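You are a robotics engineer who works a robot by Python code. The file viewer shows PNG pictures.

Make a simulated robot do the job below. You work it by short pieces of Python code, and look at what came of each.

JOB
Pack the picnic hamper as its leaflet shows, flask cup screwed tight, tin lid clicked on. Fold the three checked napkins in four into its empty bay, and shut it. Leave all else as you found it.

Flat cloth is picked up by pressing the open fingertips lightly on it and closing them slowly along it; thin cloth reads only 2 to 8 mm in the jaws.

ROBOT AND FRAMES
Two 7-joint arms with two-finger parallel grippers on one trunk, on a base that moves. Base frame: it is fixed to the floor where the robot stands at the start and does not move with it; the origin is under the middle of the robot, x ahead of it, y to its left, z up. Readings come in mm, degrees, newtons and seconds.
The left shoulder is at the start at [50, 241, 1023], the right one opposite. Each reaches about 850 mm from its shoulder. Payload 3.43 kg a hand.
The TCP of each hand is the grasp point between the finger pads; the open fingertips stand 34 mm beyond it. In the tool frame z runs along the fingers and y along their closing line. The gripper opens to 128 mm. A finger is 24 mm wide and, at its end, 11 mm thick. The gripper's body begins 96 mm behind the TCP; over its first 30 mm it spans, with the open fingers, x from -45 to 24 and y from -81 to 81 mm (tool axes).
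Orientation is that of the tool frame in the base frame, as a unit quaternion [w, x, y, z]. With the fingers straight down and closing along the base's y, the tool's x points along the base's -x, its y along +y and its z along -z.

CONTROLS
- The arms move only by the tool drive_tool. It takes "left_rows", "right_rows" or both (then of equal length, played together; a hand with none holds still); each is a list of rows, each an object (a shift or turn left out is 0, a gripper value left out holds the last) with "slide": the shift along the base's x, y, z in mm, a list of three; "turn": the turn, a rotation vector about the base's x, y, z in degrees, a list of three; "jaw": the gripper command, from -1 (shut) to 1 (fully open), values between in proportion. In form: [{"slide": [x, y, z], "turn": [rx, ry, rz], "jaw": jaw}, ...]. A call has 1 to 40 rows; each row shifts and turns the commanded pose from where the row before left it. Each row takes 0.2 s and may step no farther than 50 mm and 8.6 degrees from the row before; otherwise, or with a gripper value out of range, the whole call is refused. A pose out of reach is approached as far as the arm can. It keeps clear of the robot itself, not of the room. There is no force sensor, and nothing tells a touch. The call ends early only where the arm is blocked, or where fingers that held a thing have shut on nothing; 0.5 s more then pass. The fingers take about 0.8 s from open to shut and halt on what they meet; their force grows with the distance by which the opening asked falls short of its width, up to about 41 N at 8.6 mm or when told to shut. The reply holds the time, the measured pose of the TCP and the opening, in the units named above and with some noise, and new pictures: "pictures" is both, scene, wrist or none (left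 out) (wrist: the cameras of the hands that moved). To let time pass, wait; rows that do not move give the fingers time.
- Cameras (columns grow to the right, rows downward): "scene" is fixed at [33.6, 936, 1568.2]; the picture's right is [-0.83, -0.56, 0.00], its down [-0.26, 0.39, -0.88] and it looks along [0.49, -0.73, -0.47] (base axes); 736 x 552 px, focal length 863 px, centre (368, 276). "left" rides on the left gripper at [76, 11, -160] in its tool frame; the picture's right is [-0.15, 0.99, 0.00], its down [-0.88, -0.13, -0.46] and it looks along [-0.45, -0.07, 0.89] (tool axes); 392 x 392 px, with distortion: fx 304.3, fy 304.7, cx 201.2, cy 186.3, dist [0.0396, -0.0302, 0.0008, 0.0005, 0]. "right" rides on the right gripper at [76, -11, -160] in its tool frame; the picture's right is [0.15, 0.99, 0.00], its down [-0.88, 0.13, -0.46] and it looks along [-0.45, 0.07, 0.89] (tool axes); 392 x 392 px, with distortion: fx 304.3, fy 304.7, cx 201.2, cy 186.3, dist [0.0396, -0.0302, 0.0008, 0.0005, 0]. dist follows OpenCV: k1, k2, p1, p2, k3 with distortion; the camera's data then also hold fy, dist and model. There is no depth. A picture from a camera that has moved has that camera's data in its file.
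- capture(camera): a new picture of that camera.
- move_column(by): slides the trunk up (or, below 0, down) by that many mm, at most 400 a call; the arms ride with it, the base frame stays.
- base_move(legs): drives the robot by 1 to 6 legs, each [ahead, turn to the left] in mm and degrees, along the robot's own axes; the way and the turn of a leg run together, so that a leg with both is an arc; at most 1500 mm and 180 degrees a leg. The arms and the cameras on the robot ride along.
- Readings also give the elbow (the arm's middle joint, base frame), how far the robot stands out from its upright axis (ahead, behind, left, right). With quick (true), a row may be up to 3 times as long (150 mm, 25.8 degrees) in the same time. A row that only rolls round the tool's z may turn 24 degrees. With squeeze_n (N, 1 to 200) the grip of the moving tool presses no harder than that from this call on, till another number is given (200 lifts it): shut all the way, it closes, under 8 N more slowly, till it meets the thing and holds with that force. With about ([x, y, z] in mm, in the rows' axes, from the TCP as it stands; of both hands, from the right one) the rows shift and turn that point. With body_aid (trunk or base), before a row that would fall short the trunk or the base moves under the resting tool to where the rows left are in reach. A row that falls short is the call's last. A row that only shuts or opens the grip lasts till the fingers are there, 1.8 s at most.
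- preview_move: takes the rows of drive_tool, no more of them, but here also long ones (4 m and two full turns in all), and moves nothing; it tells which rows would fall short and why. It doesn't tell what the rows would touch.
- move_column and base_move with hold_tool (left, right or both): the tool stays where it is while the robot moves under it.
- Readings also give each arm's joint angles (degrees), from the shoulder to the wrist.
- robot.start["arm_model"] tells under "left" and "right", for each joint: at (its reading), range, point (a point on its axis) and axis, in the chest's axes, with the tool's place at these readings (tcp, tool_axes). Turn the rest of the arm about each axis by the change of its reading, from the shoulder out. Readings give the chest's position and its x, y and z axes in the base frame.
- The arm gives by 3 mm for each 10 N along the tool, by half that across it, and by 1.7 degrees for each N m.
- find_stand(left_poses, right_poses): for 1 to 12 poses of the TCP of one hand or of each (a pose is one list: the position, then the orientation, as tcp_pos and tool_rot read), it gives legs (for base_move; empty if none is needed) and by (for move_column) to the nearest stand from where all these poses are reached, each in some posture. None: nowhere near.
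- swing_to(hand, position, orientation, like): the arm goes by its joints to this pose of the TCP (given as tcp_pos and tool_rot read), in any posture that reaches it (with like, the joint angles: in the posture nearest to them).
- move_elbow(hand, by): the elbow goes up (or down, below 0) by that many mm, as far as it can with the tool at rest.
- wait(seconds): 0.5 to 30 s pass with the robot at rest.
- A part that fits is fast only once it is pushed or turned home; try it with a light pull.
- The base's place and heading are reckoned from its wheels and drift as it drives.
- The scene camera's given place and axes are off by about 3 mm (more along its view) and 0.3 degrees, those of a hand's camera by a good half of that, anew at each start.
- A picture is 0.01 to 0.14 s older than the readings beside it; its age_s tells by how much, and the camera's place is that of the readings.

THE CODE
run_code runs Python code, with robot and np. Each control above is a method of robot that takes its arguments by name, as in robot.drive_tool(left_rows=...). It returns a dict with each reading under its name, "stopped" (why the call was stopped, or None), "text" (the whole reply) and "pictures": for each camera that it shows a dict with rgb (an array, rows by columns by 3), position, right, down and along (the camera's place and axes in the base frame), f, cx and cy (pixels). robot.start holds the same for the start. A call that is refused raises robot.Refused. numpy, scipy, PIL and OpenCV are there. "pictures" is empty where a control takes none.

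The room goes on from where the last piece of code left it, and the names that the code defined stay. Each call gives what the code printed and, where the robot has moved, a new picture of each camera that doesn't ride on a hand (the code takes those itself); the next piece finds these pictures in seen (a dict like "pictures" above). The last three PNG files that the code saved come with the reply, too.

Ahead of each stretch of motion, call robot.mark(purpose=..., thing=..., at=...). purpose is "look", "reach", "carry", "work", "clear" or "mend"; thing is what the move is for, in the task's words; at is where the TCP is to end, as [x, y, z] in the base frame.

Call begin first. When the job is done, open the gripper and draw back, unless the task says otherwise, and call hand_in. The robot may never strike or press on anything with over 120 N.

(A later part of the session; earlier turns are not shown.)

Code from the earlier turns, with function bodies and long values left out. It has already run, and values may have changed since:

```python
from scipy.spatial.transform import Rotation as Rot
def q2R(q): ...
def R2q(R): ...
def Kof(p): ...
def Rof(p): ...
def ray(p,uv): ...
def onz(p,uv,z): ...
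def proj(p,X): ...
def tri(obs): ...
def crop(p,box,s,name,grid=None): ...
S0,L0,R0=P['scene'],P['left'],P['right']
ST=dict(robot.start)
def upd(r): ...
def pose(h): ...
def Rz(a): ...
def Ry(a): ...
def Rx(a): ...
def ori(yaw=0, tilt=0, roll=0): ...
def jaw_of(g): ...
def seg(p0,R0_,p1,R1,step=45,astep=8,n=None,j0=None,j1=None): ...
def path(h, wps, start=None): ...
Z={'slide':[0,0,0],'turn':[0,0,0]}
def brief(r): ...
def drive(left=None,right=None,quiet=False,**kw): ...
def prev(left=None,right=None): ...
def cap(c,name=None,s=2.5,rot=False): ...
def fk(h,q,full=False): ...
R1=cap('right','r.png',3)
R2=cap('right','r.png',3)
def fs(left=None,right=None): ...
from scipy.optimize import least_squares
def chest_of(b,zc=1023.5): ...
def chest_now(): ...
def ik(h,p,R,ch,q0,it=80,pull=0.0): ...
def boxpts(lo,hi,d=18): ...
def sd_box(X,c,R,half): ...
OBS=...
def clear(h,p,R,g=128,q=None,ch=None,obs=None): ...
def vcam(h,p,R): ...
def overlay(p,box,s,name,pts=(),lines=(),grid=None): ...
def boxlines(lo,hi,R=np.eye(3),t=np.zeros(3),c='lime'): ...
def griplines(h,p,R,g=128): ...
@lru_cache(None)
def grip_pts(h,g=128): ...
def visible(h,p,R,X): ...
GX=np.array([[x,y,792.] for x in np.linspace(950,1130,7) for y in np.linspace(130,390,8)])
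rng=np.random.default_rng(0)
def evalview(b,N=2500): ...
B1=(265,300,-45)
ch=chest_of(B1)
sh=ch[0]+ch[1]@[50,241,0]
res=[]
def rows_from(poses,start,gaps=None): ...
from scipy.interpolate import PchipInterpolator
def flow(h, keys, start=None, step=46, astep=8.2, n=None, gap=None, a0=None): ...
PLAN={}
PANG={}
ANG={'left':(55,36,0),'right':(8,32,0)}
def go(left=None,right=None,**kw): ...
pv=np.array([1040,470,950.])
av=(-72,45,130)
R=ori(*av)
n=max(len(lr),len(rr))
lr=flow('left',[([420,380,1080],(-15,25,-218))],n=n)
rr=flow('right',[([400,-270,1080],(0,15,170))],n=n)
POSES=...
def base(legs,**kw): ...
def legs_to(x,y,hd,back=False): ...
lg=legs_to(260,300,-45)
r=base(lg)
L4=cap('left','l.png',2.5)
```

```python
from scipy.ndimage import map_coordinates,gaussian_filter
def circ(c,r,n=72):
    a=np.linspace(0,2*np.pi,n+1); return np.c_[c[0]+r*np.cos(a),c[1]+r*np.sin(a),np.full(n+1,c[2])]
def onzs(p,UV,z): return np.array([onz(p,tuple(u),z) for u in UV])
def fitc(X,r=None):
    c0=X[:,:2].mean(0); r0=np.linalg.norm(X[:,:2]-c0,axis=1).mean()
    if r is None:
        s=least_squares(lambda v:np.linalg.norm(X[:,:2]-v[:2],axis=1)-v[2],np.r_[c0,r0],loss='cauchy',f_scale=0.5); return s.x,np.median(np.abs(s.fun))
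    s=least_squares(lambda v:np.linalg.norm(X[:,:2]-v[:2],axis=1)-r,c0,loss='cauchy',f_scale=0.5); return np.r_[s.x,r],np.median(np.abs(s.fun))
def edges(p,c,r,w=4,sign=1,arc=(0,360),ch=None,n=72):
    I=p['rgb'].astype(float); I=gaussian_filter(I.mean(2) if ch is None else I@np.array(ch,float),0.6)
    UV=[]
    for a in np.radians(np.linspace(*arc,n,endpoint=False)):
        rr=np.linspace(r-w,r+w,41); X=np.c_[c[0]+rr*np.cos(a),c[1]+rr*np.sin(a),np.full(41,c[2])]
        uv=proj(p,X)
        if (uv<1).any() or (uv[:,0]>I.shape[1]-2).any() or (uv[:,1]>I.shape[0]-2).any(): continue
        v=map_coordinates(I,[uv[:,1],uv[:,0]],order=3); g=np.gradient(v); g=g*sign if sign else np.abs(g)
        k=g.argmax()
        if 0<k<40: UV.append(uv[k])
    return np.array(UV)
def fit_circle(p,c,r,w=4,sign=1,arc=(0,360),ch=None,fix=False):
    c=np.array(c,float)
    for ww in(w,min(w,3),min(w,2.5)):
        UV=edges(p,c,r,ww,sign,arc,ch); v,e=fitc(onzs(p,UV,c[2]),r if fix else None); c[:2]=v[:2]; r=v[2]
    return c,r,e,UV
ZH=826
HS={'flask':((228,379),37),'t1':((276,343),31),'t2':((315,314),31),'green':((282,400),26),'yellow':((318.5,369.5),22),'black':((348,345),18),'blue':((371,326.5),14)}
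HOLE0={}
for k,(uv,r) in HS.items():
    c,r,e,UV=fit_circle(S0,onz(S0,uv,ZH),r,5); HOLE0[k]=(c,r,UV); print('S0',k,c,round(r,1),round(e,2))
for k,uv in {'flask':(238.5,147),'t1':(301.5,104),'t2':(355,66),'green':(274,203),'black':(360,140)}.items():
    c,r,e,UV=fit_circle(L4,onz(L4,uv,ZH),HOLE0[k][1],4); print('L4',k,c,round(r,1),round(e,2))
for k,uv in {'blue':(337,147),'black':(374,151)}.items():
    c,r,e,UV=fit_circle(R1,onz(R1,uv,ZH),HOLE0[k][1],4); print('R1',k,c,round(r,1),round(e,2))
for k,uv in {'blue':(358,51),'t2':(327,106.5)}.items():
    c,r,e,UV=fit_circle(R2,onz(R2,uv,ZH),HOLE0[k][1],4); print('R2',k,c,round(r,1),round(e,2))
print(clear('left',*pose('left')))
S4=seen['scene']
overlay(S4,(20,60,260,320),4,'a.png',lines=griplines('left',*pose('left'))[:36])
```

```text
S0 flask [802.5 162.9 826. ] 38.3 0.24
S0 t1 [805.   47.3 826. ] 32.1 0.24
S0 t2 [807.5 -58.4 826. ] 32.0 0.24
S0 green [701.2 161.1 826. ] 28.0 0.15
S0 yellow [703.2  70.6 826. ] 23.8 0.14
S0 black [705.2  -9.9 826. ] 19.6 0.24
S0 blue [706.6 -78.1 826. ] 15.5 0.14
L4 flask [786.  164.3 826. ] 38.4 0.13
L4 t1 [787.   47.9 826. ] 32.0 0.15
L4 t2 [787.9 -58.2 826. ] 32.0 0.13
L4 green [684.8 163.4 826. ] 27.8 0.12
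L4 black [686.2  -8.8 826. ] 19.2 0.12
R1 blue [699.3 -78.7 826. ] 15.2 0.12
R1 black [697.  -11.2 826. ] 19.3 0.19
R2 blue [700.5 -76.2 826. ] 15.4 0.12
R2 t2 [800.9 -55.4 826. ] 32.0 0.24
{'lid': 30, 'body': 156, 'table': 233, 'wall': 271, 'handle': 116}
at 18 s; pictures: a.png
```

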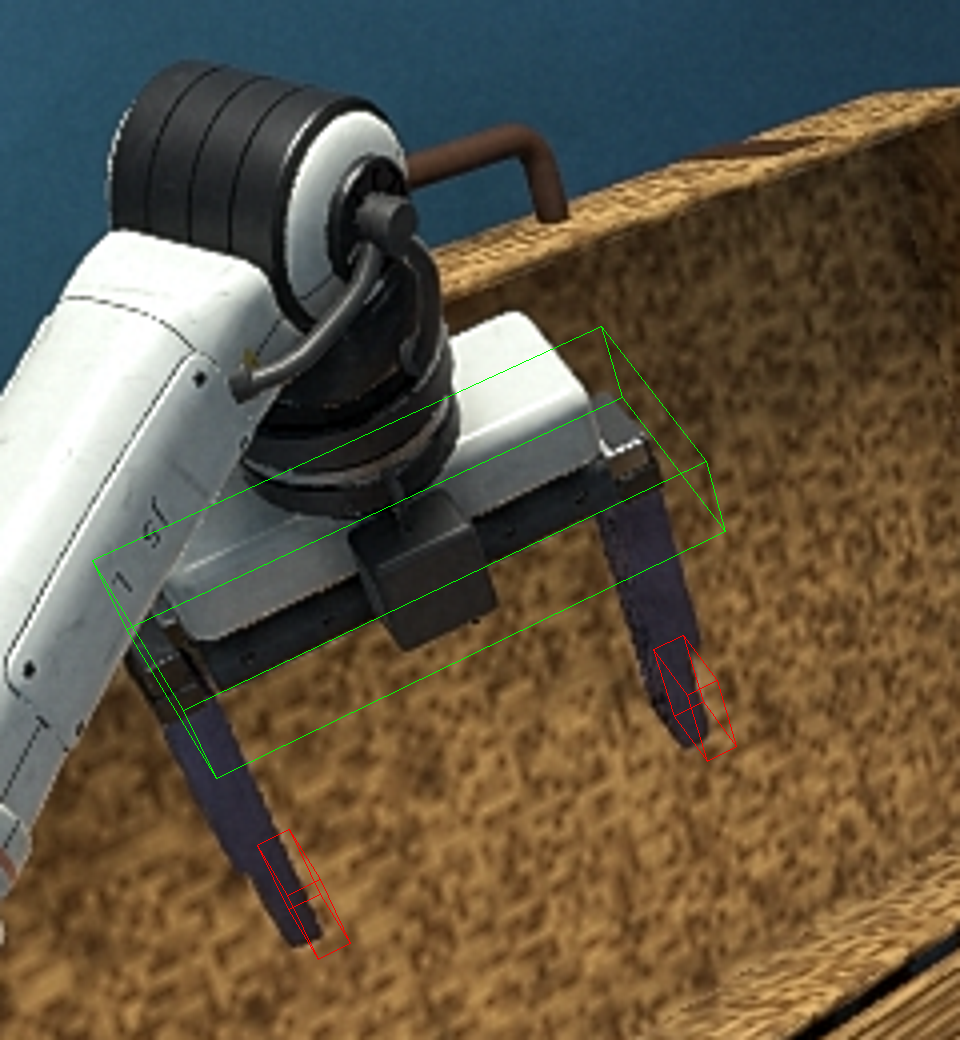

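```python
HF={}
def set_frame(o,hd):
    HF['o']=np.array([o[0],o[1],0.]);HF['a']=hd;HF['R']=Rz(hd);R=HF['R']
    lR=R@Ry(11.5); lc=Hw([73,-11,878])+lR@np.array([32,0,160])
    OBS.update({'lid':(lc,lR,np.array([33,286,162.])),'body':(Hw([-100,-11,830]),R,np.array([166,286,39.])),'table':(Hw([17,222,767]),R,np.array([336,840,25.])),'wall':(Hw([458,222,1000]),R,np.array([100,2000,1000.])),'handle':(lc+lR@[0,0,185],lR,np.array([8,65,25.]))})
def Hw(X): return np.array(X,float)@HF['R'].T+HF['o']
def wH(X): return (np.array(X,float)-HF['o'])@HF['R']
set_frame((802.5,162.9),1.3)
HOLE={k:wH(v[0]) for k,v in HOLE0.items()}; print(HOLE)
set_frame((786,164.3),0.5)
def check(h,g=128,poses=None,every=1,obs=None,show=True):
    q=np.array(ST[h+'_joint angles']); ch=chest_now(); worst={}
    for i,(p,R) in enumerate(poses or PLAN[h]):
        q,e=ik(h,p,R,ch,q); c=clear(h,p,R,g,q,ch,obs)
        if e>2: print('ik err',i,round(e,1),q)
        for k,v in c.items():
            if k not in worst or v<worst[k][0]: worst[k]=(v,i)
    if show: print(h,'n',i+1,worst,'q',q)
    return worst
print(ANG)
pv=np.array([1035,475,945.]);av=(-72,45,-240);R=ori(*av)
print(visible('left',pv,R,GX+[-16,0,0])[0].mean(),clear('left',pv,R),vcam('left',pv,R)['position'])
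lr=flow('left',[([810,520,1050],(-62,30,-225)),([960,600,1000],(-68,40,-235)),(pv,av)],step=42)
check('left'); r=prev(lr)
```

```text
{'flask': array([  0.,   0., 826.]), 't1': array([  -0.1, -115.7,  826. ]), 't2': array([  -0. , -221.4,  826. ]), 'green': array([-101.3,    0.5,  826. ]), 'yellow': array([-101.3,  -90.1,  826. ]), 'black': array([-101.2, -170.6,  826. ]), 'blue': array([-101.4, -238.8,  826. ])}
{'left': (np.float64(-60.6), np.float64(25.0), np.float64(-218.0)), 'right': (np.float64(-45.6), np.float64(15.0), np.float64(170.0))}
0.9107142857142857 {'lid': 35, 'body': 185, 'table': 79, 'wall': 42, 'handle': 275} [1068.1  569.8 1091.4]
left n 15 {'lid': (20, 0), 'body': (108, 14), 'table': (79, 14), 'wall': (42, 14), 'handle': (131, 0)} q [ 79.2  91.7 -59.3  54.9 -61.5  84.8  -0.6]
left hand would fall short: row 3, 4, 5, 6, 7 (row 3: joint 1, 6 at its end (1 is at the shoulder); short by 8.0 mm and 0.0 degrees; another posture of the arm reaches the last pose; with body_aid the robot looks for a place from which the rows are in reach)
at 18 s; pictures: scene
```

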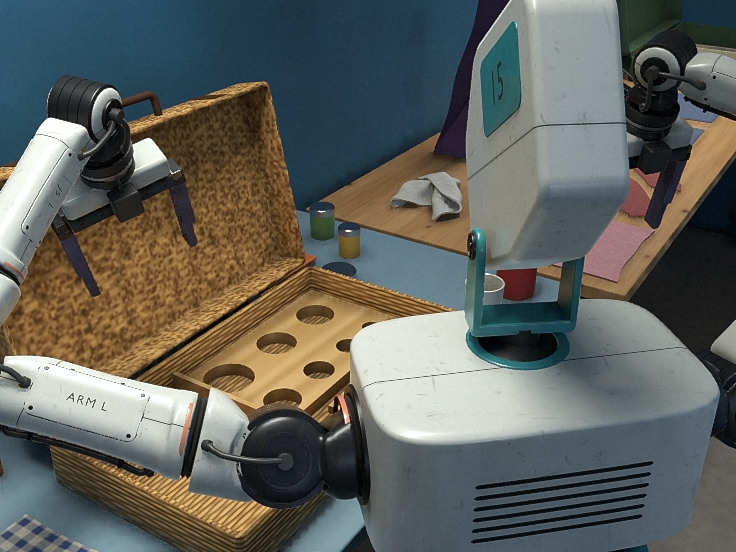

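```python
pv=np.array([1030,478,945.]);av=(-68,44,-240);R=ori(*av)
print(visible('left',pv,R,GX+[-16,0,0])[0].mean(),clear('left',pv,R),vcam('left',pv,R)['position'])
for k1,k2 in [(([825,520,1010],(-30,28,-195)),([965,590,975],(-42,38,-212))),(([825,520,990],(-15,25,-180)),([965,590,960],(-35,36,-205)))]:
    lr=flow('left',[k1,k2,(pv,av)],step=42)
    check('left'); r=prev(lr)
    if 'every' in r['text']: break
```

```text
0.8928571428571429 {'lid': 31, 'body': 184, 'table': 79, 'wall': 53, 'handle': 276} [1057.3  572.5 1092.8]
left n 14 {'lid': (12, 1), 'body': (109, 13), 'table': (79, 13), 'wall': (53, 13), 'handle': (129, 0)} q [ 85.7  95.  -66.8  61.2 -62.7  81.3   5.3]
every row is in reach
at 18 s; pictures: scene
```

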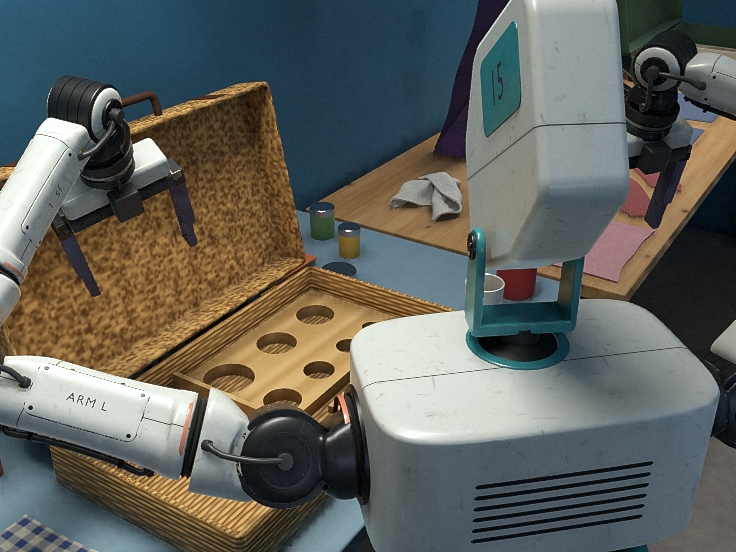

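```python
lr=flow('left',[([790,400,1040],(-42,26,-205)),([815,535,1005],(-30,28,-195)),([975,590,970],(-44,38,-214))],step=44)
w=check('left'); r=prev(lr)
if 'every' in r['text'] and w['lid'][0]>=18:
    robot.mark(purpose='look',thing='leaflet',at=[1030,478,945])
    go(lr); L5=cap('left','l.png',3)
```

```text
left n 11 {'lid': (30, 0), 'body': (109, 6), 'table': (119, 10), 'wall': (120, 10), 'handle': (139, 0)} q [ 98.2 112.2 -68.   79.6 -79.1  85.7   4.5]
every row is in reach
t 22.2 stopped: None
  left [975.2 590.7 969.5] z [0.44, -0.43, -0.79] y [-0.26, -0.9, 0.35] gap 128.0 q [97.3, 112.3, -67.6, 79.4, -78.7, 85.4, 4.4] elb [605.0, 718.0, 1018.0]
  right [ 344.5 -166.5 1079.9] z [0.18, -0.19, -0.97] y [-0.59, -0.81, 0.05] gap 128.0 q [-14.7, 132.5, 49.1, 104.3, -52.9, 90.7, 32.6] elb [11.9, -98.0, 1233.0]
  base [262.4, 307.0, -45.7] chest [257.9, 307.9, 1022.9]
at 22 s; pictures: scene, l.png
```

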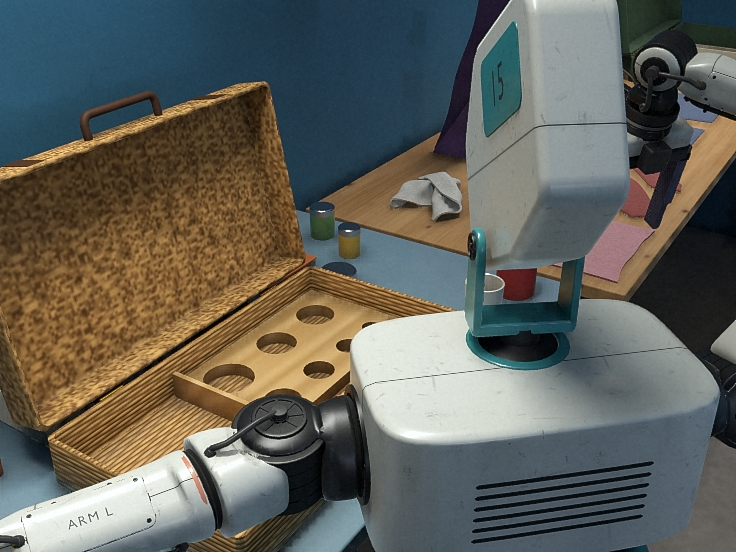

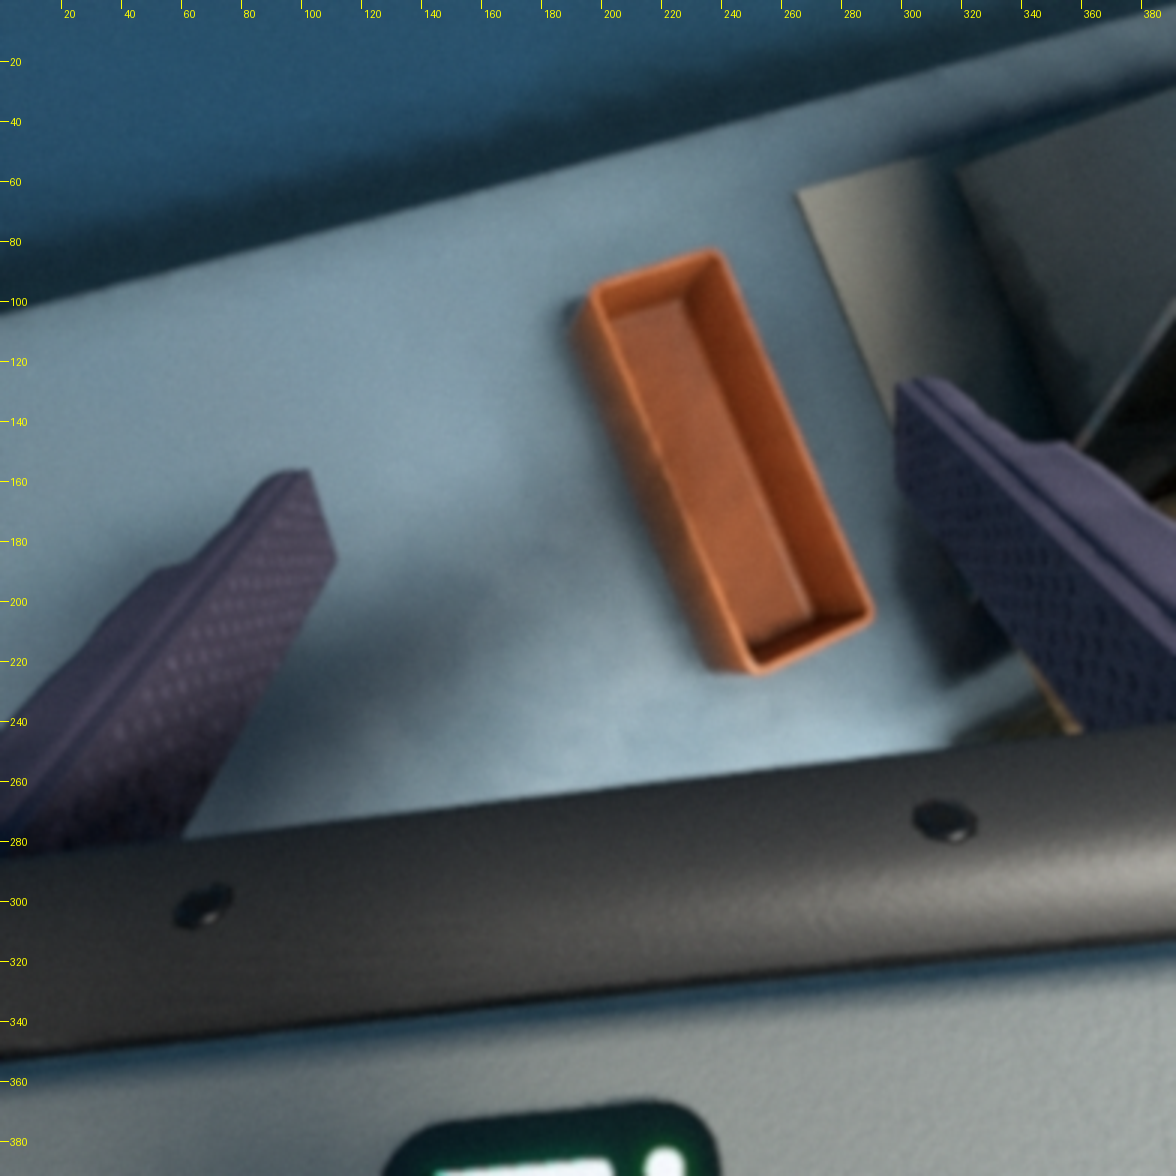

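```python
def bright(p,g=0.5):
    q=dict(p); q['rgb']=(255*(p['rgb']/255.)**g).astype(np.uint8); return q
L5b=[cap('left') for i in range(6)]
L5m=dict(L5); L5m['rgb']=np.mean([x['rgb'] for x in L5b],0).astype(np.uint8)
crop(bright(L5m),(240,0,392,260),5,'a.png',10)
for uv in [(265,64),(318,57),(391,30),(358,150),(0,105),(380,5),(316,227)]: print(uv,onz(L5,uv,792),onz(L5,uv,850),onz(L5,uv,900))
print([onz(L5,uv,834) for uv in [(196,95),(239,82),(291,205),(250,225)]])
crop(bright(S0,0.6),(0,360,80,480),9,'b.png',10)
```

```text
(265, 64) [1095.7  387.8  792. ] [1074.3  430.8  850. ] [1055.7  467.8  900. ]
(318, 57) [1084.1  302.5  792. ] [1064.6  359.7  850. ] [1047.7  409.1  900. ]
(391, 30) [1091.8  152.3  792. ] [1071.   234.7  850. ] [1053.   305.7  900. ]
(358, 150) [941.1 301.1 792. ] [945.6 358.6 850. ] [949.4 408.1 900. ]
(0, 105) [1130.2  702.8  792. ] [1103.   692.9  850. ] [1079.5  684.4  900. ]
(380, 5) [1134.6  152.8  792. ] [1106.6  235.1  850. ] [1082.4  306.1  900. ]
(316, 227) [871.4 411.8 792. ] [887.5 450.7 850. ] [901.4 484.2 900. ]
[array([1068.7,  514.8,  834. ]), array([1068.7,  459.9,  834. ]), array([917.6, 458.7, 834. ]), array([916.7, 514.2, 834. ])]
at 22 s; pictures: a.png, b.png
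```

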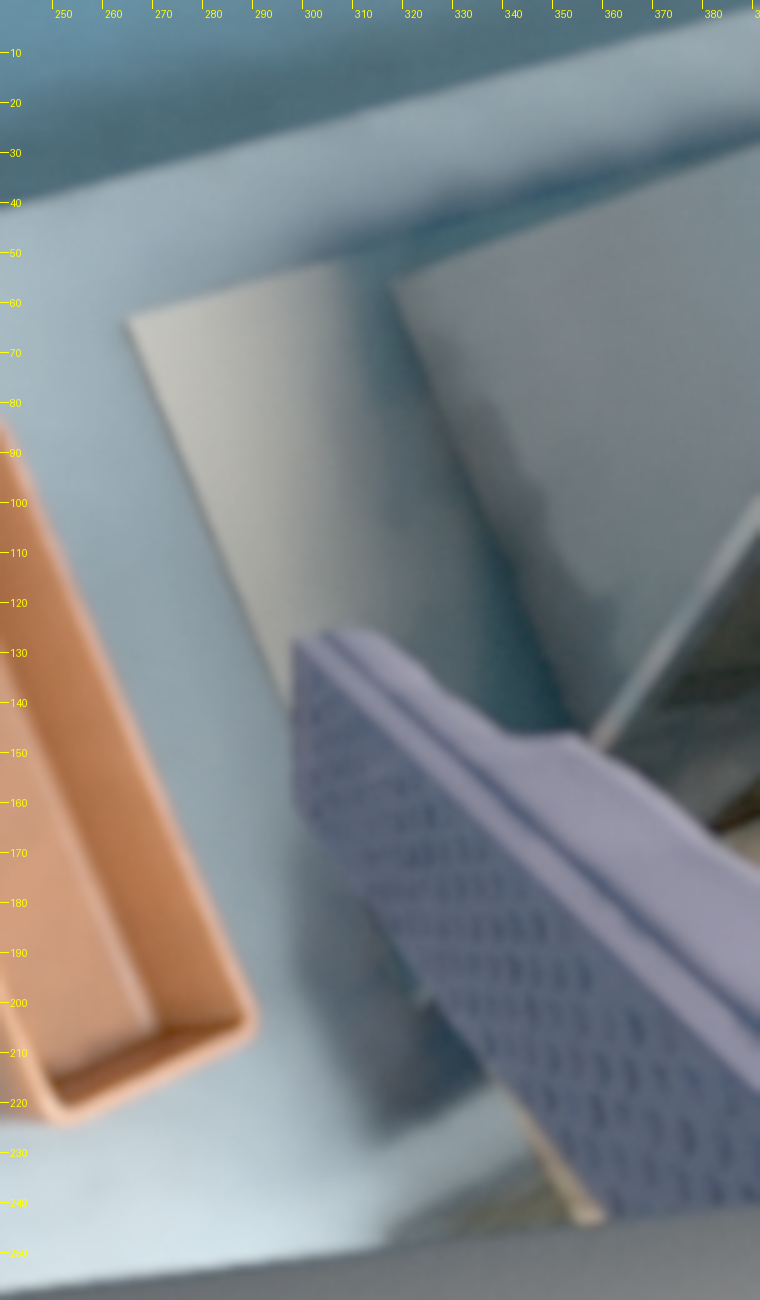

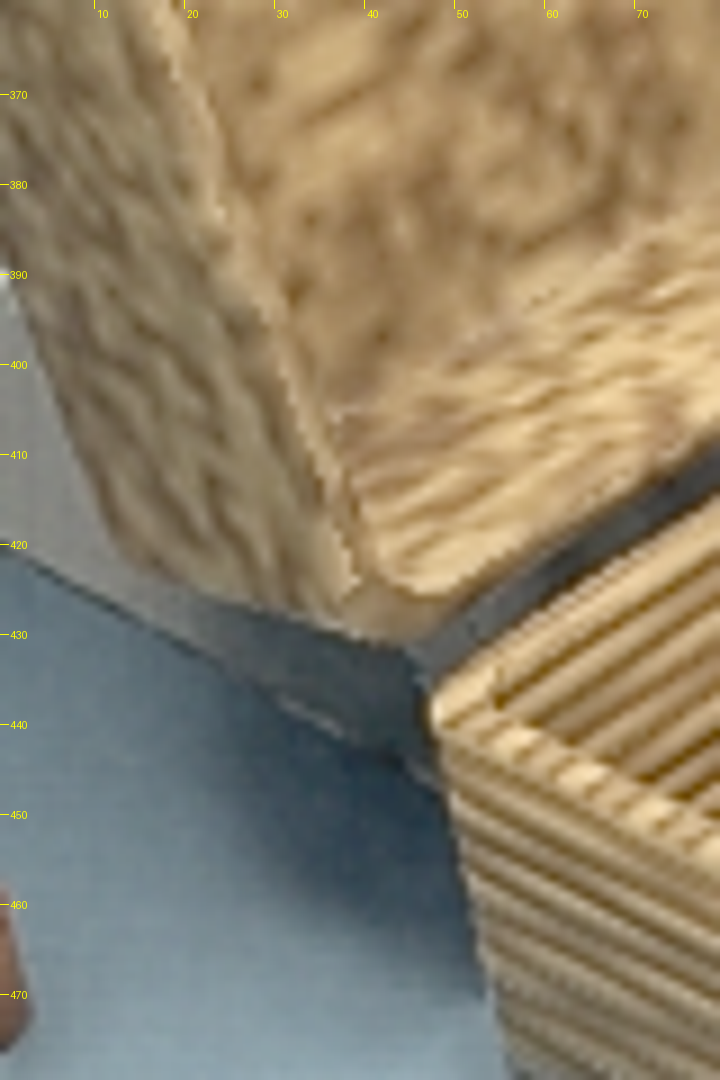

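```python
def ony(p,uv,y):
    o,v=ray(p,uv); return o+v*(y-o[1])/v[1]
def onx(p,uv,x):
    o,v=ray(p,uv); return o+v*(x-o[0])/v[0]
print([ony(L5,uv,302) for uv in [(318,57),(391,28),(358,149),(391,100)]])
pv=np.array([1035,490,960.]);av=(-72,54,-250);R=ori(*av)
print(visible('left',pv,R,GX+[-16,0,0])[0].mean(),clear('left',pv,R),vcam('left',pv,R)['position'])
lr=flow('left',[(pv,av)],step=35)
w=check('left'); r=prev(lr)
if 'every' in r['text'] and min(v[0] for v in w.values())>=18:
    go(lr); L6=cap('left','l.png',3); crop(bright(L6),(0,0,392,300),3,'a.png',20)
```

```text
[array([1084.3,  302. ,  791.5]), array([1055.8,  302. ,  898.2]), array([942.5, 302. , 793.6]), array([985.2, 302. , 866.1])]
1.0 {'lid': 50, 'body': 203, 'table': 88, 'wall': 45, 'handle': 279} [1066.1  614.2 1083. ]
left n 4 {'lid': (42, 2), 'body': (108, 2), 'table': (88, 3), 'wall': (45, 3), 'handle': (279, 3)} q [100.7  94.3 -80.9  52.2 -53.1  83.6   3.8]
every row is in reach
t 23.6 stopped: None
  left [1034.8  488.8  960.7] z [0.25, -0.77, -0.59] y [-0.16, -0.63, 0.76] gap 128.0 q [97.5, 94.3, -78.1, 52.3, -52.5, 83.3, 3.7] elb [684.0, 661.0, 1026.0]
  right [ 344.4 -166.4 1080.1] z [0.18, -0.19, -0.96] y [-0.59, -0.81, 0.05] gap 128.0 q [-14.7, 132.5, 49.1, 104.3, -52.9, 90.7, 32.6] elb [11.9, -98.0, 1233.0]
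  base [262.4, 307.0, -45.7] chest [257.8, 308.1, 1022.9]
at 24 s; pictures: scene, l.png, a.png
```

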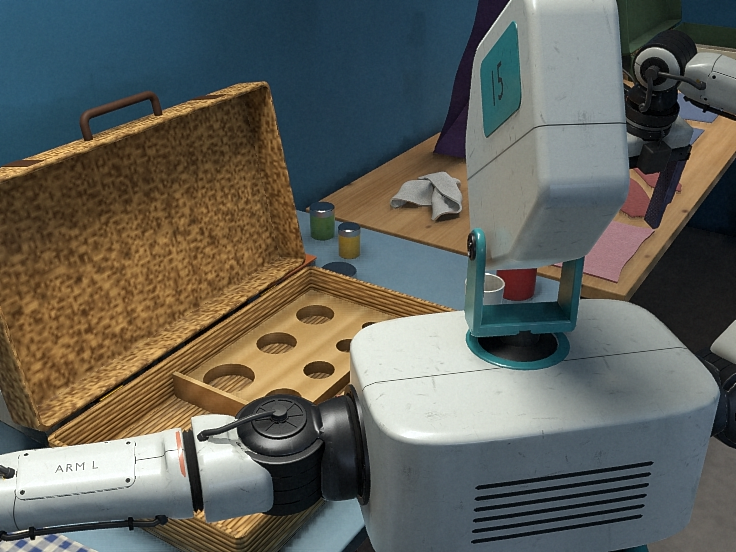

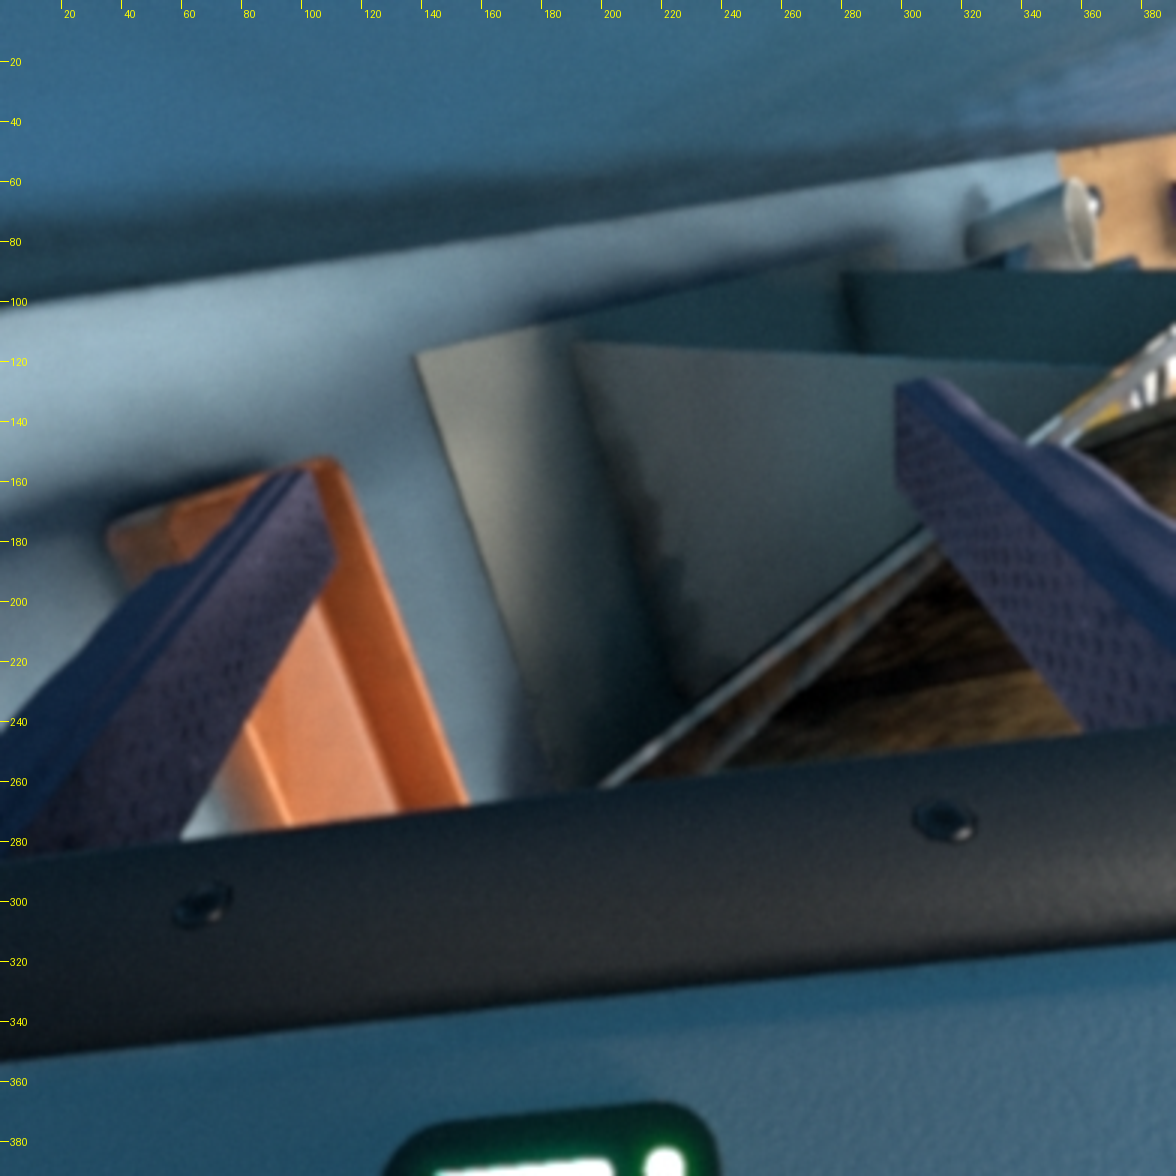

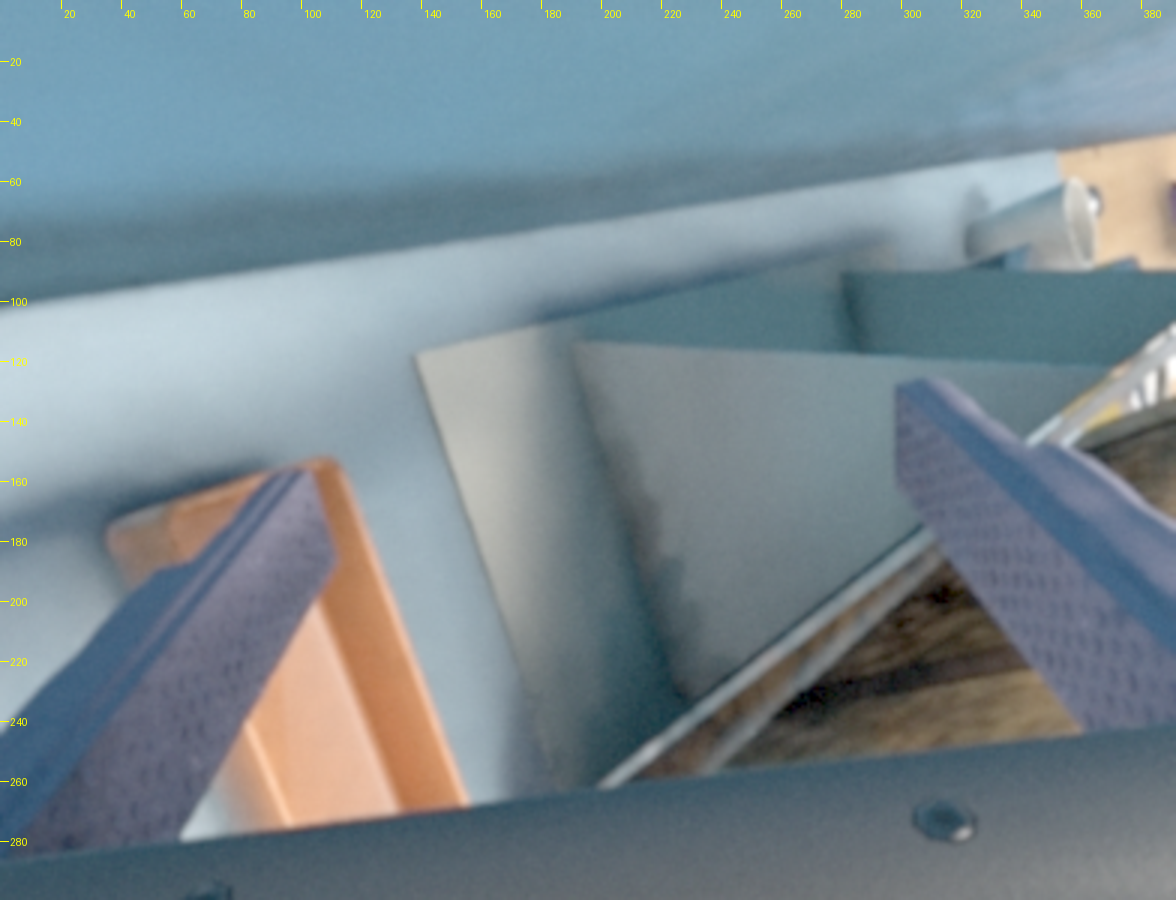

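```python
print([ony(L6,uv,388) for uv in [(200,261),(305,176),(345,143),(391,108)]])
print([ony(L5,uv,388) for uv in [(358,149),(391,100)]])
print([onz(L6,uv,793) for uv in [(138,118),(190,114),(228,231),(280,91),(295,82),(0,102),(350,50)]])
crop(bright(L6,0.7),(300,40,392,180),9,'a.png',10)
```

```text
[array([908.5, 388. , 817.5]), array([1001.4,  388. ,  973.9]), array([1022.3,  388. , 1008.3]), array([1039.2,  388. , 1038.6])]
[array([948.8, 388. , 880.2]), array([980.8, 388. , 934.5])]
[array([1091.6,  388. ,  793. ]), array([1080.5,  302.5,  793. ]), array([903.6, 298.2, 793. ]), array([1076.5,   39.9,  793. ]), array([1085.5,  -33. ,  793. ]), array([1130.2,  517.6,  793. ]), array([1133.6, -440.3,  793. ])]
at 24 s; pictures: a.png
```

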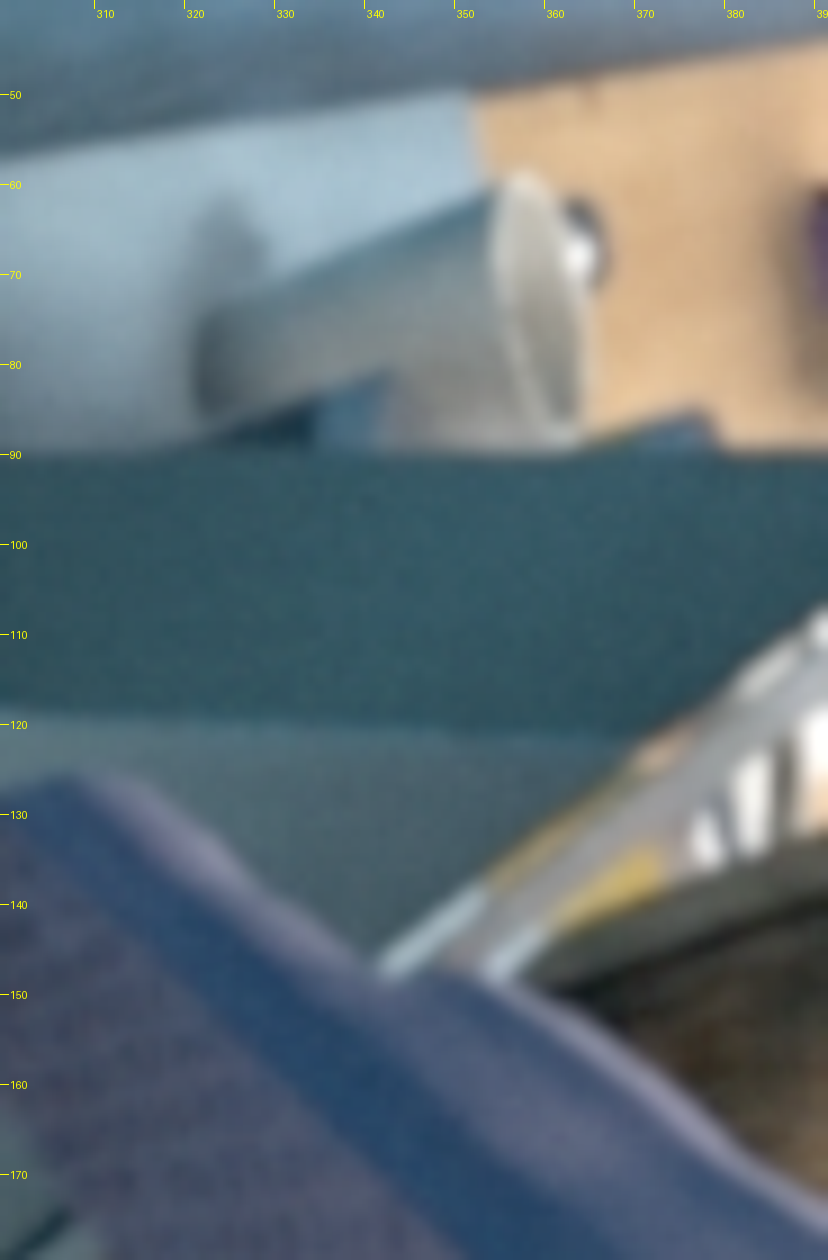

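```python
def camH(p,o,hd):
    # the picture's camera in the hamper's frame
    R=Rz(hd); q=dict(p); q['position']=(np.array(p['position'])-[o[0],o[1],0])@R
    for k in('right','down','along'): q[k]=np.array(p[k])@R
    return q
SH=camH(S0,(802.5,162.9),1.3); L4H=camH(L4,(786,164.3),0.5); L6H=camH(L6,(786,164.3),0.5); L5H=camH(L5,(786,164.3),0.5)
print('hinge',tri([(SH,(122,386)),(L4H,(130,164))]))
for y in (270,274): print('side',y,[ony(SH,uv,y) for uv in [(37,424),(12,421),(0,391),(16,360),(41,431)]])
print('right side',[ony(SH,uv,-295) for uv in [(266,83),(238,83),(303,259)]])
def sym(p,a,b,yc=-11):
    s=least_squares(lambda v:np.r_[proj(p,[v[0],yc+v[1],v[2]])[0]-a,proj(p,[v[0],yc-v[1],v[2]])[0]-b],[150,50,1200]); return s.x,s.fun
print('bar',sym(SH,(85.5,115),(149.5,94.5)),'posts',sym(SH,(88,139),(157.5,114)))
print('rim',[onz(SH,uv,868) for uv in [(48,438),(310,266)]])
print('L4 lid left',[ony(L4H,uv,274) for uv in [(5,185),(25,215)]])
print('L6 lid edge',[ony(L6H,uv,274) for uv in [(391,141),(360,150),(300,192),(240,255)]])
lR=Ry(11.5)
overlay(SH,(0,60,330,460),3,'a.png',lines=boxlines([0,-284,0],[65,284,320],lR,np.array([73,-11,878.])),grid=20)
```

```text
hinge (array([ 67.2, 141.8, 869.5]), [0.2, 0.2])
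side 270 [array([ 82.9, 270. , 881. ]), array([137.7, 270. , 863.2]), array([148.6, 270. , 907.3]), array([ 96.9, 270. , 974. ]), array([ 77.6, 270. , 872. ])]
side 274 [array([ 76.5, 274. , 886.3]), array([130.8, 274. , 868.6]), array([141.7, 274. , 912.4]), array([ 90.3, 274. , 978.6]), array([ 71.2, 274. , 877.4])]
right side [array([ 137.7, -295. , 1183.5]), array([ 197.7, -295. , 1174.6]), array([  76.2, -295. ,  877.9])]
bar (array([ 169.9,   58.8, 1214.8]), array([ 0.1,  0.3, -0.1, -0.3])) posts (array([ 164.8,   65.2, 1184.5]), array([-0. , -0.1,  0. ,  0.1]))
rim [array([ 63.2, 271.6, 868. ]), array([  61.5, -295.2,  868. ])]
L4 lid left [array([126.3, 274. , 853.7]), array([ 84.9, 274. , 864.7])]
L6 lid edge [array([ 246.2,  274. , 1047. ]), array([ 244. ,  274. , 1032.6]), array([222.9, 274. , 994. ]), array([172.3, 274. , 929.6])]
at 24 s; pictures: a.png
```

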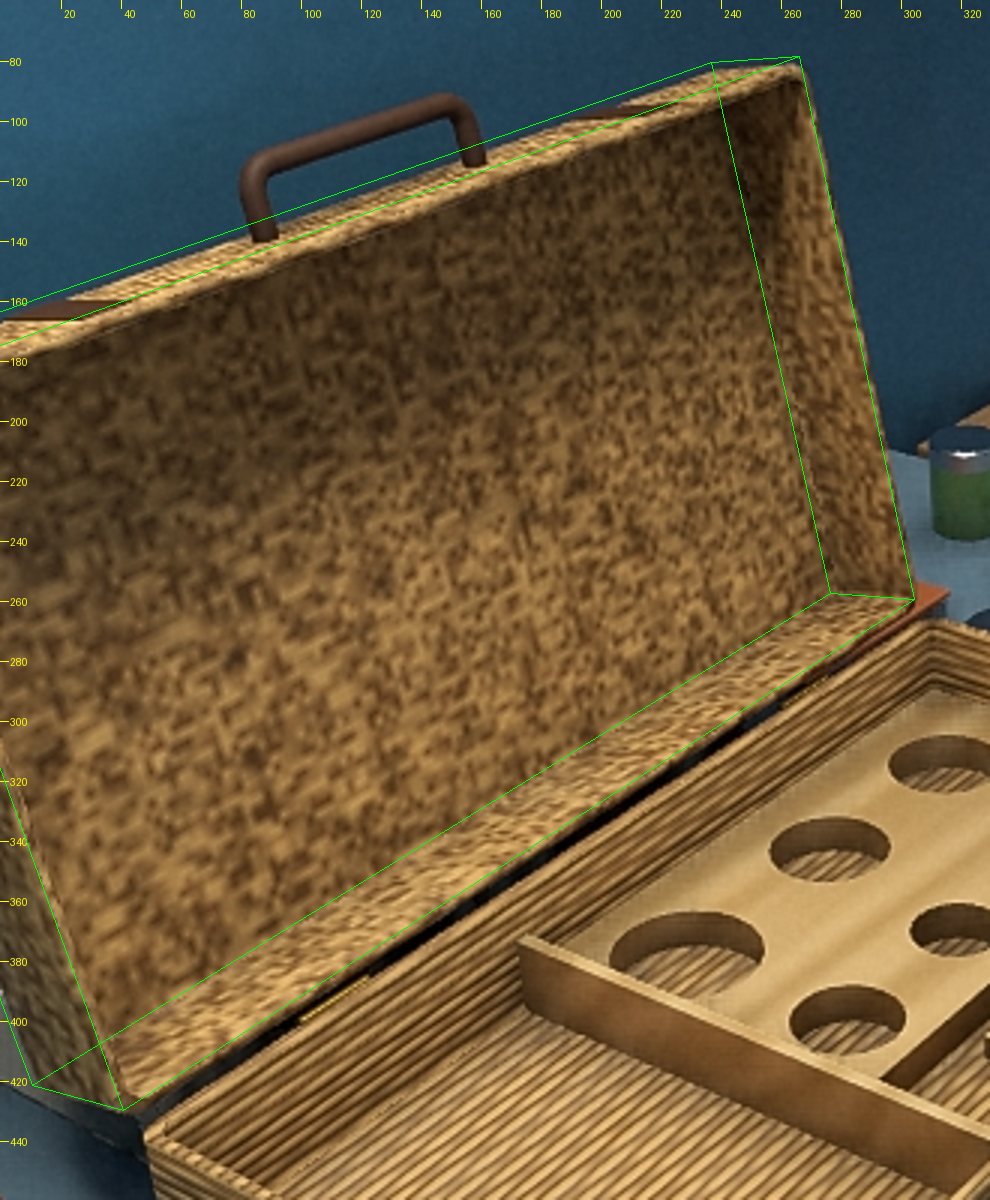

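```python
def set_board():
    bR=HF['R']@Ry(30.5); OBS['board']=(Hw([112,10,795])+bR@np.array([3,0,200]),bR,np.array([5,216,200.]))
set_board()
HINGE=np.array([67,0,870.])
def lidpose(th,y,r=265,n=36):
    t=np.radians(th); p=Hw(HINGE+r*np.array([-np.cos(t),0,np.sin(t)])+n*np.array([np.sin(t),0,np.cos(t)])+[0,y,0])
    return p,(-90+HF['a'],90,-180-(th-90))
p,a=lidpose(101.5,345); print(p,np.round(ori(*a),2))
lr=flow('left',[([1000,540,1030],(-80,70,-222)),(p,a)],step=40)
w=check('left'); r=prev(lr)
if 'every' in r['text'] and min(v[0] for v in w.values())>=18:
    robot.mark(purpose='reach',thing='hamper lid, which hides the leaflet',at=p.tolist())
    go(lr); L7=cap('left')
    overlay(L7,(0,0,392,392),3,'l.png',lines=boxlines(-OBS['lid'][2],OBS['lid'][2],OBS['lid'][1],OBS['lid'][0]),grid=20)
```

```text
[ 938.1  510.6 1122.5] [[ 0.2 -1.   0. ]
 [ 0.  -0.  -1. ]
 [ 1.   0.2 -0. ]]
left n 10 {'lid': (32, 2), 'body': (108, 0), 'table': (102, 0), 'wall': (50, 0), 'handle': (268, 9), 'board': (42, 0)} q [109.   99.8 -75.8  49.8 -21.6  98.6 -55.9]
every row is in reach
t 26.0 stopped: None
  left [ 937.3  511.  1122.8] z [0.01, -1.0, 0.0] y [-0.98, -0.01, 0.2] gap 128.0 q [109.9, 100.0, -75.7, 50.2, -22.1, 98.5, -55.5] elb [662.0, 681.0, 1014.0]
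  right [ 344.7 -166.5 1079.9] z [0.18, -0.19, -0.97] y [-0.59, -0.81, 0.05] gap 128.0 q [-14.6, 132.7, 49.2, 103.9, -52.7, 90.9, 32.4] elb [13.0, -98.0, 1232.0]
  base [262.4, 307.0, -45.7] chest [258.0, 308.0, 1021.1]
at 26 s; pictures: scene, l.png
```

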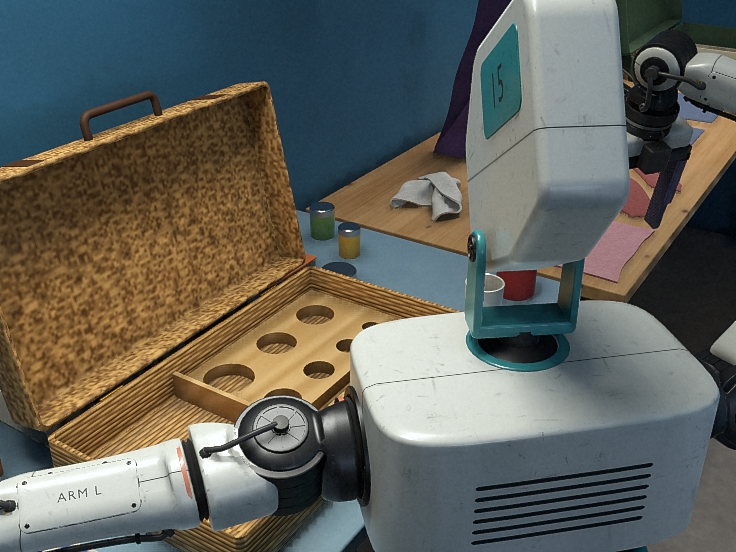

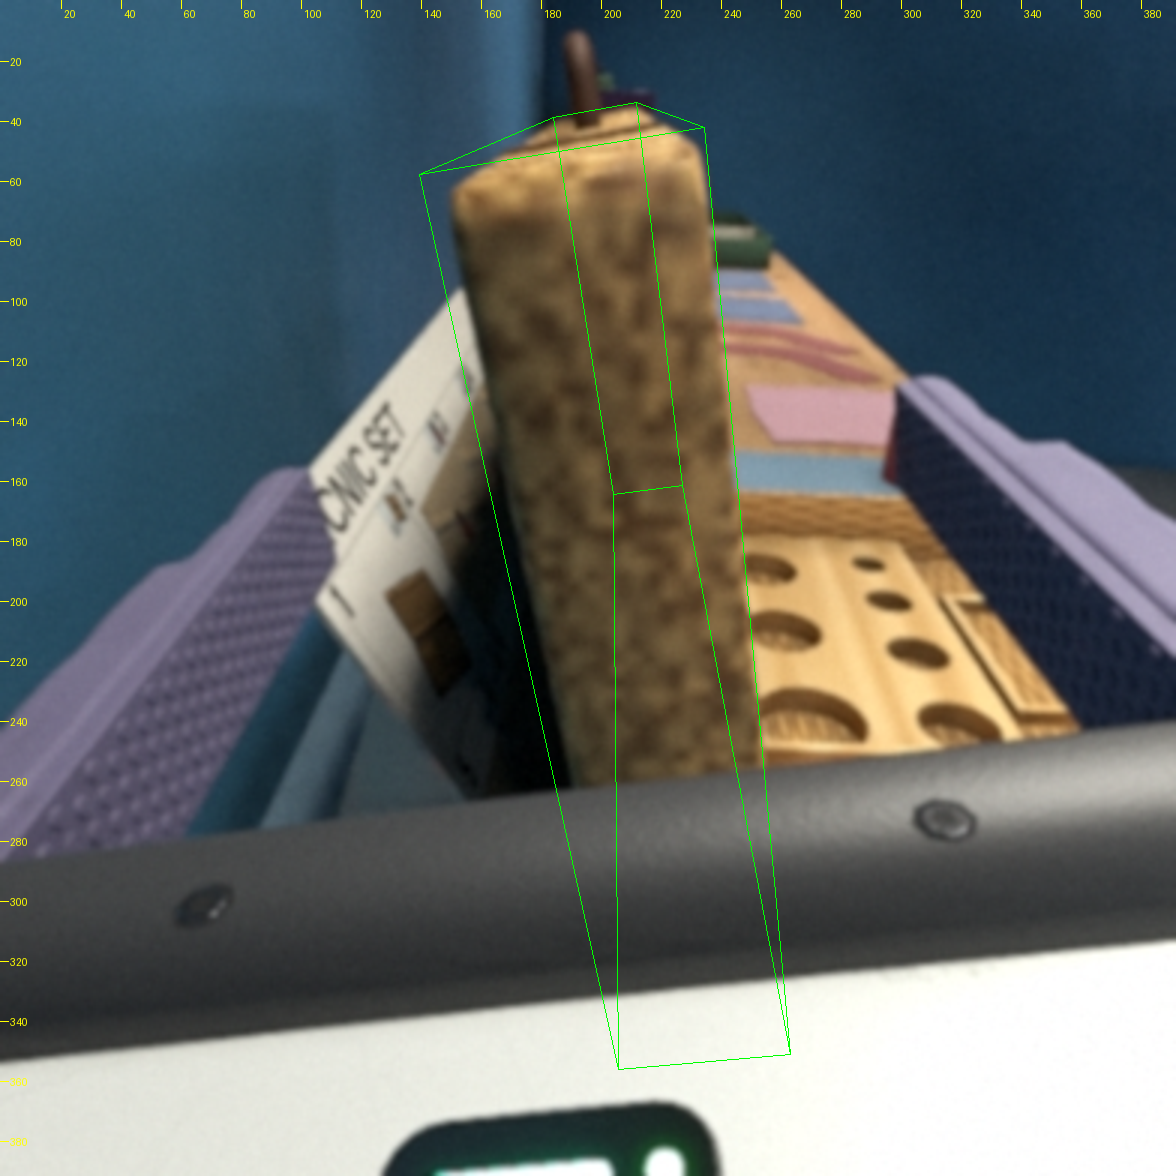

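```python
pg,ag=lidpose(101.5,272,n=32.5)
r1=flow('left',[(pg,ag)],step=28)
r1[0]['jaw']=jaw_of(100)
st=PLAN['left'][-1]
keys=[lidpose(t,272,n=32.5) for t in np.linspace(101.5,34,15)[1:]]
r2=flow('left',keys,start=st,a0=ag,astep=5.2); r2[0]['jaw']=jaw_of(66)
w=check('left',66,obs=['body','table','board']); r=prev(r1+r2)
if 'every' in r['text']:
    drive(r1+[dict(Z,jaw=jaw_of(66))],squeeze_n=15)
    L8=cap('left','l.png',2)
```

```text
ik err 12 14.5 [168.  145.  -80.8 128.3 -38.6 101.1 -70.8]
left n 13 {'body': (41, 11), 'table': (-60, 11), 'board': (109, 0)} q [168.  145.  -80.8 128.3 -38.6 101.1 -70.8]
left hand would fall short: row 16 (row 16: joint 1, 2 at its end (1 is at the shoulder); short by 16.0 mm and 3.0 degrees; another posture of the arm reaches the last pose; with body_aid the robot looks for a place from which the rows are in reach)
at 26 s; pictures: scene
```

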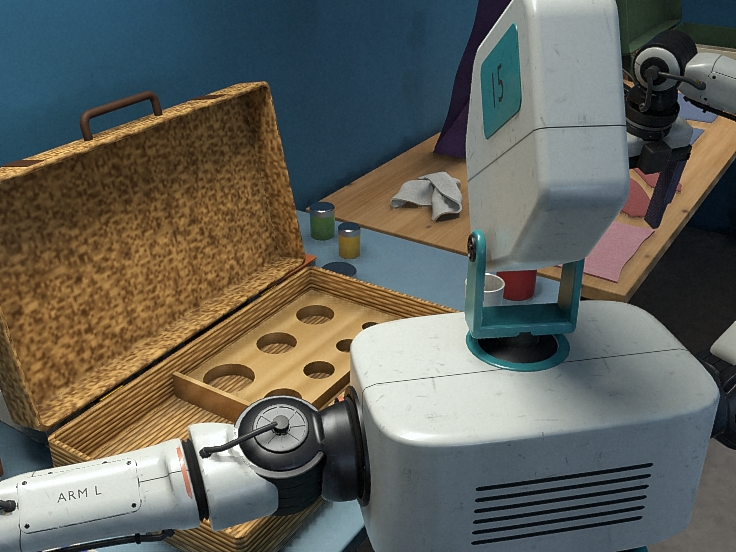

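```python
def elbows(h,poses,q=None,ch=None):
    q=np.array(ST[h+'_joint angles'] if q is None else q); ch=ch or chest_now(); out=[]
    for p,R in poses:
        q,e=ik(h,p,R,ch,q); pts=fk(h,q,True)[2]; out.append((pts[3]@ch[1].T+ch[0],q.copy(),e))
    return out
for rr_,lean in [(265,0),(200,0),(170,0),(230,20),(230,-20)]:
    ps=[]
    for t in np.linspace(101.5,34,15):
        p,a=lidpose(t,272,r=rr_,n=32.5); ps.append((p,ori(*a)@Ry(lean)))
    E=elbows('left',ps); print(rr_,lean,[int(e[0][2]) for e in E],E[-1][0],E[-1][1],max(e[2] for e in E))
```

```text
265 0 [1009, 1002, 994, 986, 977, 967, 955, 943, 929, 915, 899, 882, 849, 784, 784] [566.6 614.6 784.4] [168.  145.  -80.8 128.3 -38.6 101.1 -70.8] 14.477210933883567
200 0 [995, 989, 983, 977, 969, 961, 952, 942, 932, 921, 909, 896, 883, 1033, 1116] [ 448.4  735.8 1116.8] [  66.5  145.   -92.4  119.5   16.8   75.8 -170. ] 12.257371859947686
170 0 [990, 985, 979, 973, 967, 959, 952, 943, 934, 924, 914, 903, 892, 883, 995] [435.5 748.9 995.5] [  95.5  145.   -96.   117.8   -5.2   70.9 -146.3] 0.2925072160841892
230 20 [973, 967, 961, 954, 947, 940, 932, 924, 916, 907, 898, 889, 879, 870, 878] [466.5 716.9 878.8] [ 125.   145.  -100.8  116.6  -11.2   86.4 -126.7] 0.2987584113567143
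230 -20 [1024, 1017, 1010, 1002, 993, 983, 972, 959, 945, 929, 911, 891, 870, 808, 784] [565.  615.8 784.6] [168.  145.  -74.9 135.8 -52.1 104.4 -65.6] 5.515315622151004
at 26 s; pictures: none, as the robot has not moved
```

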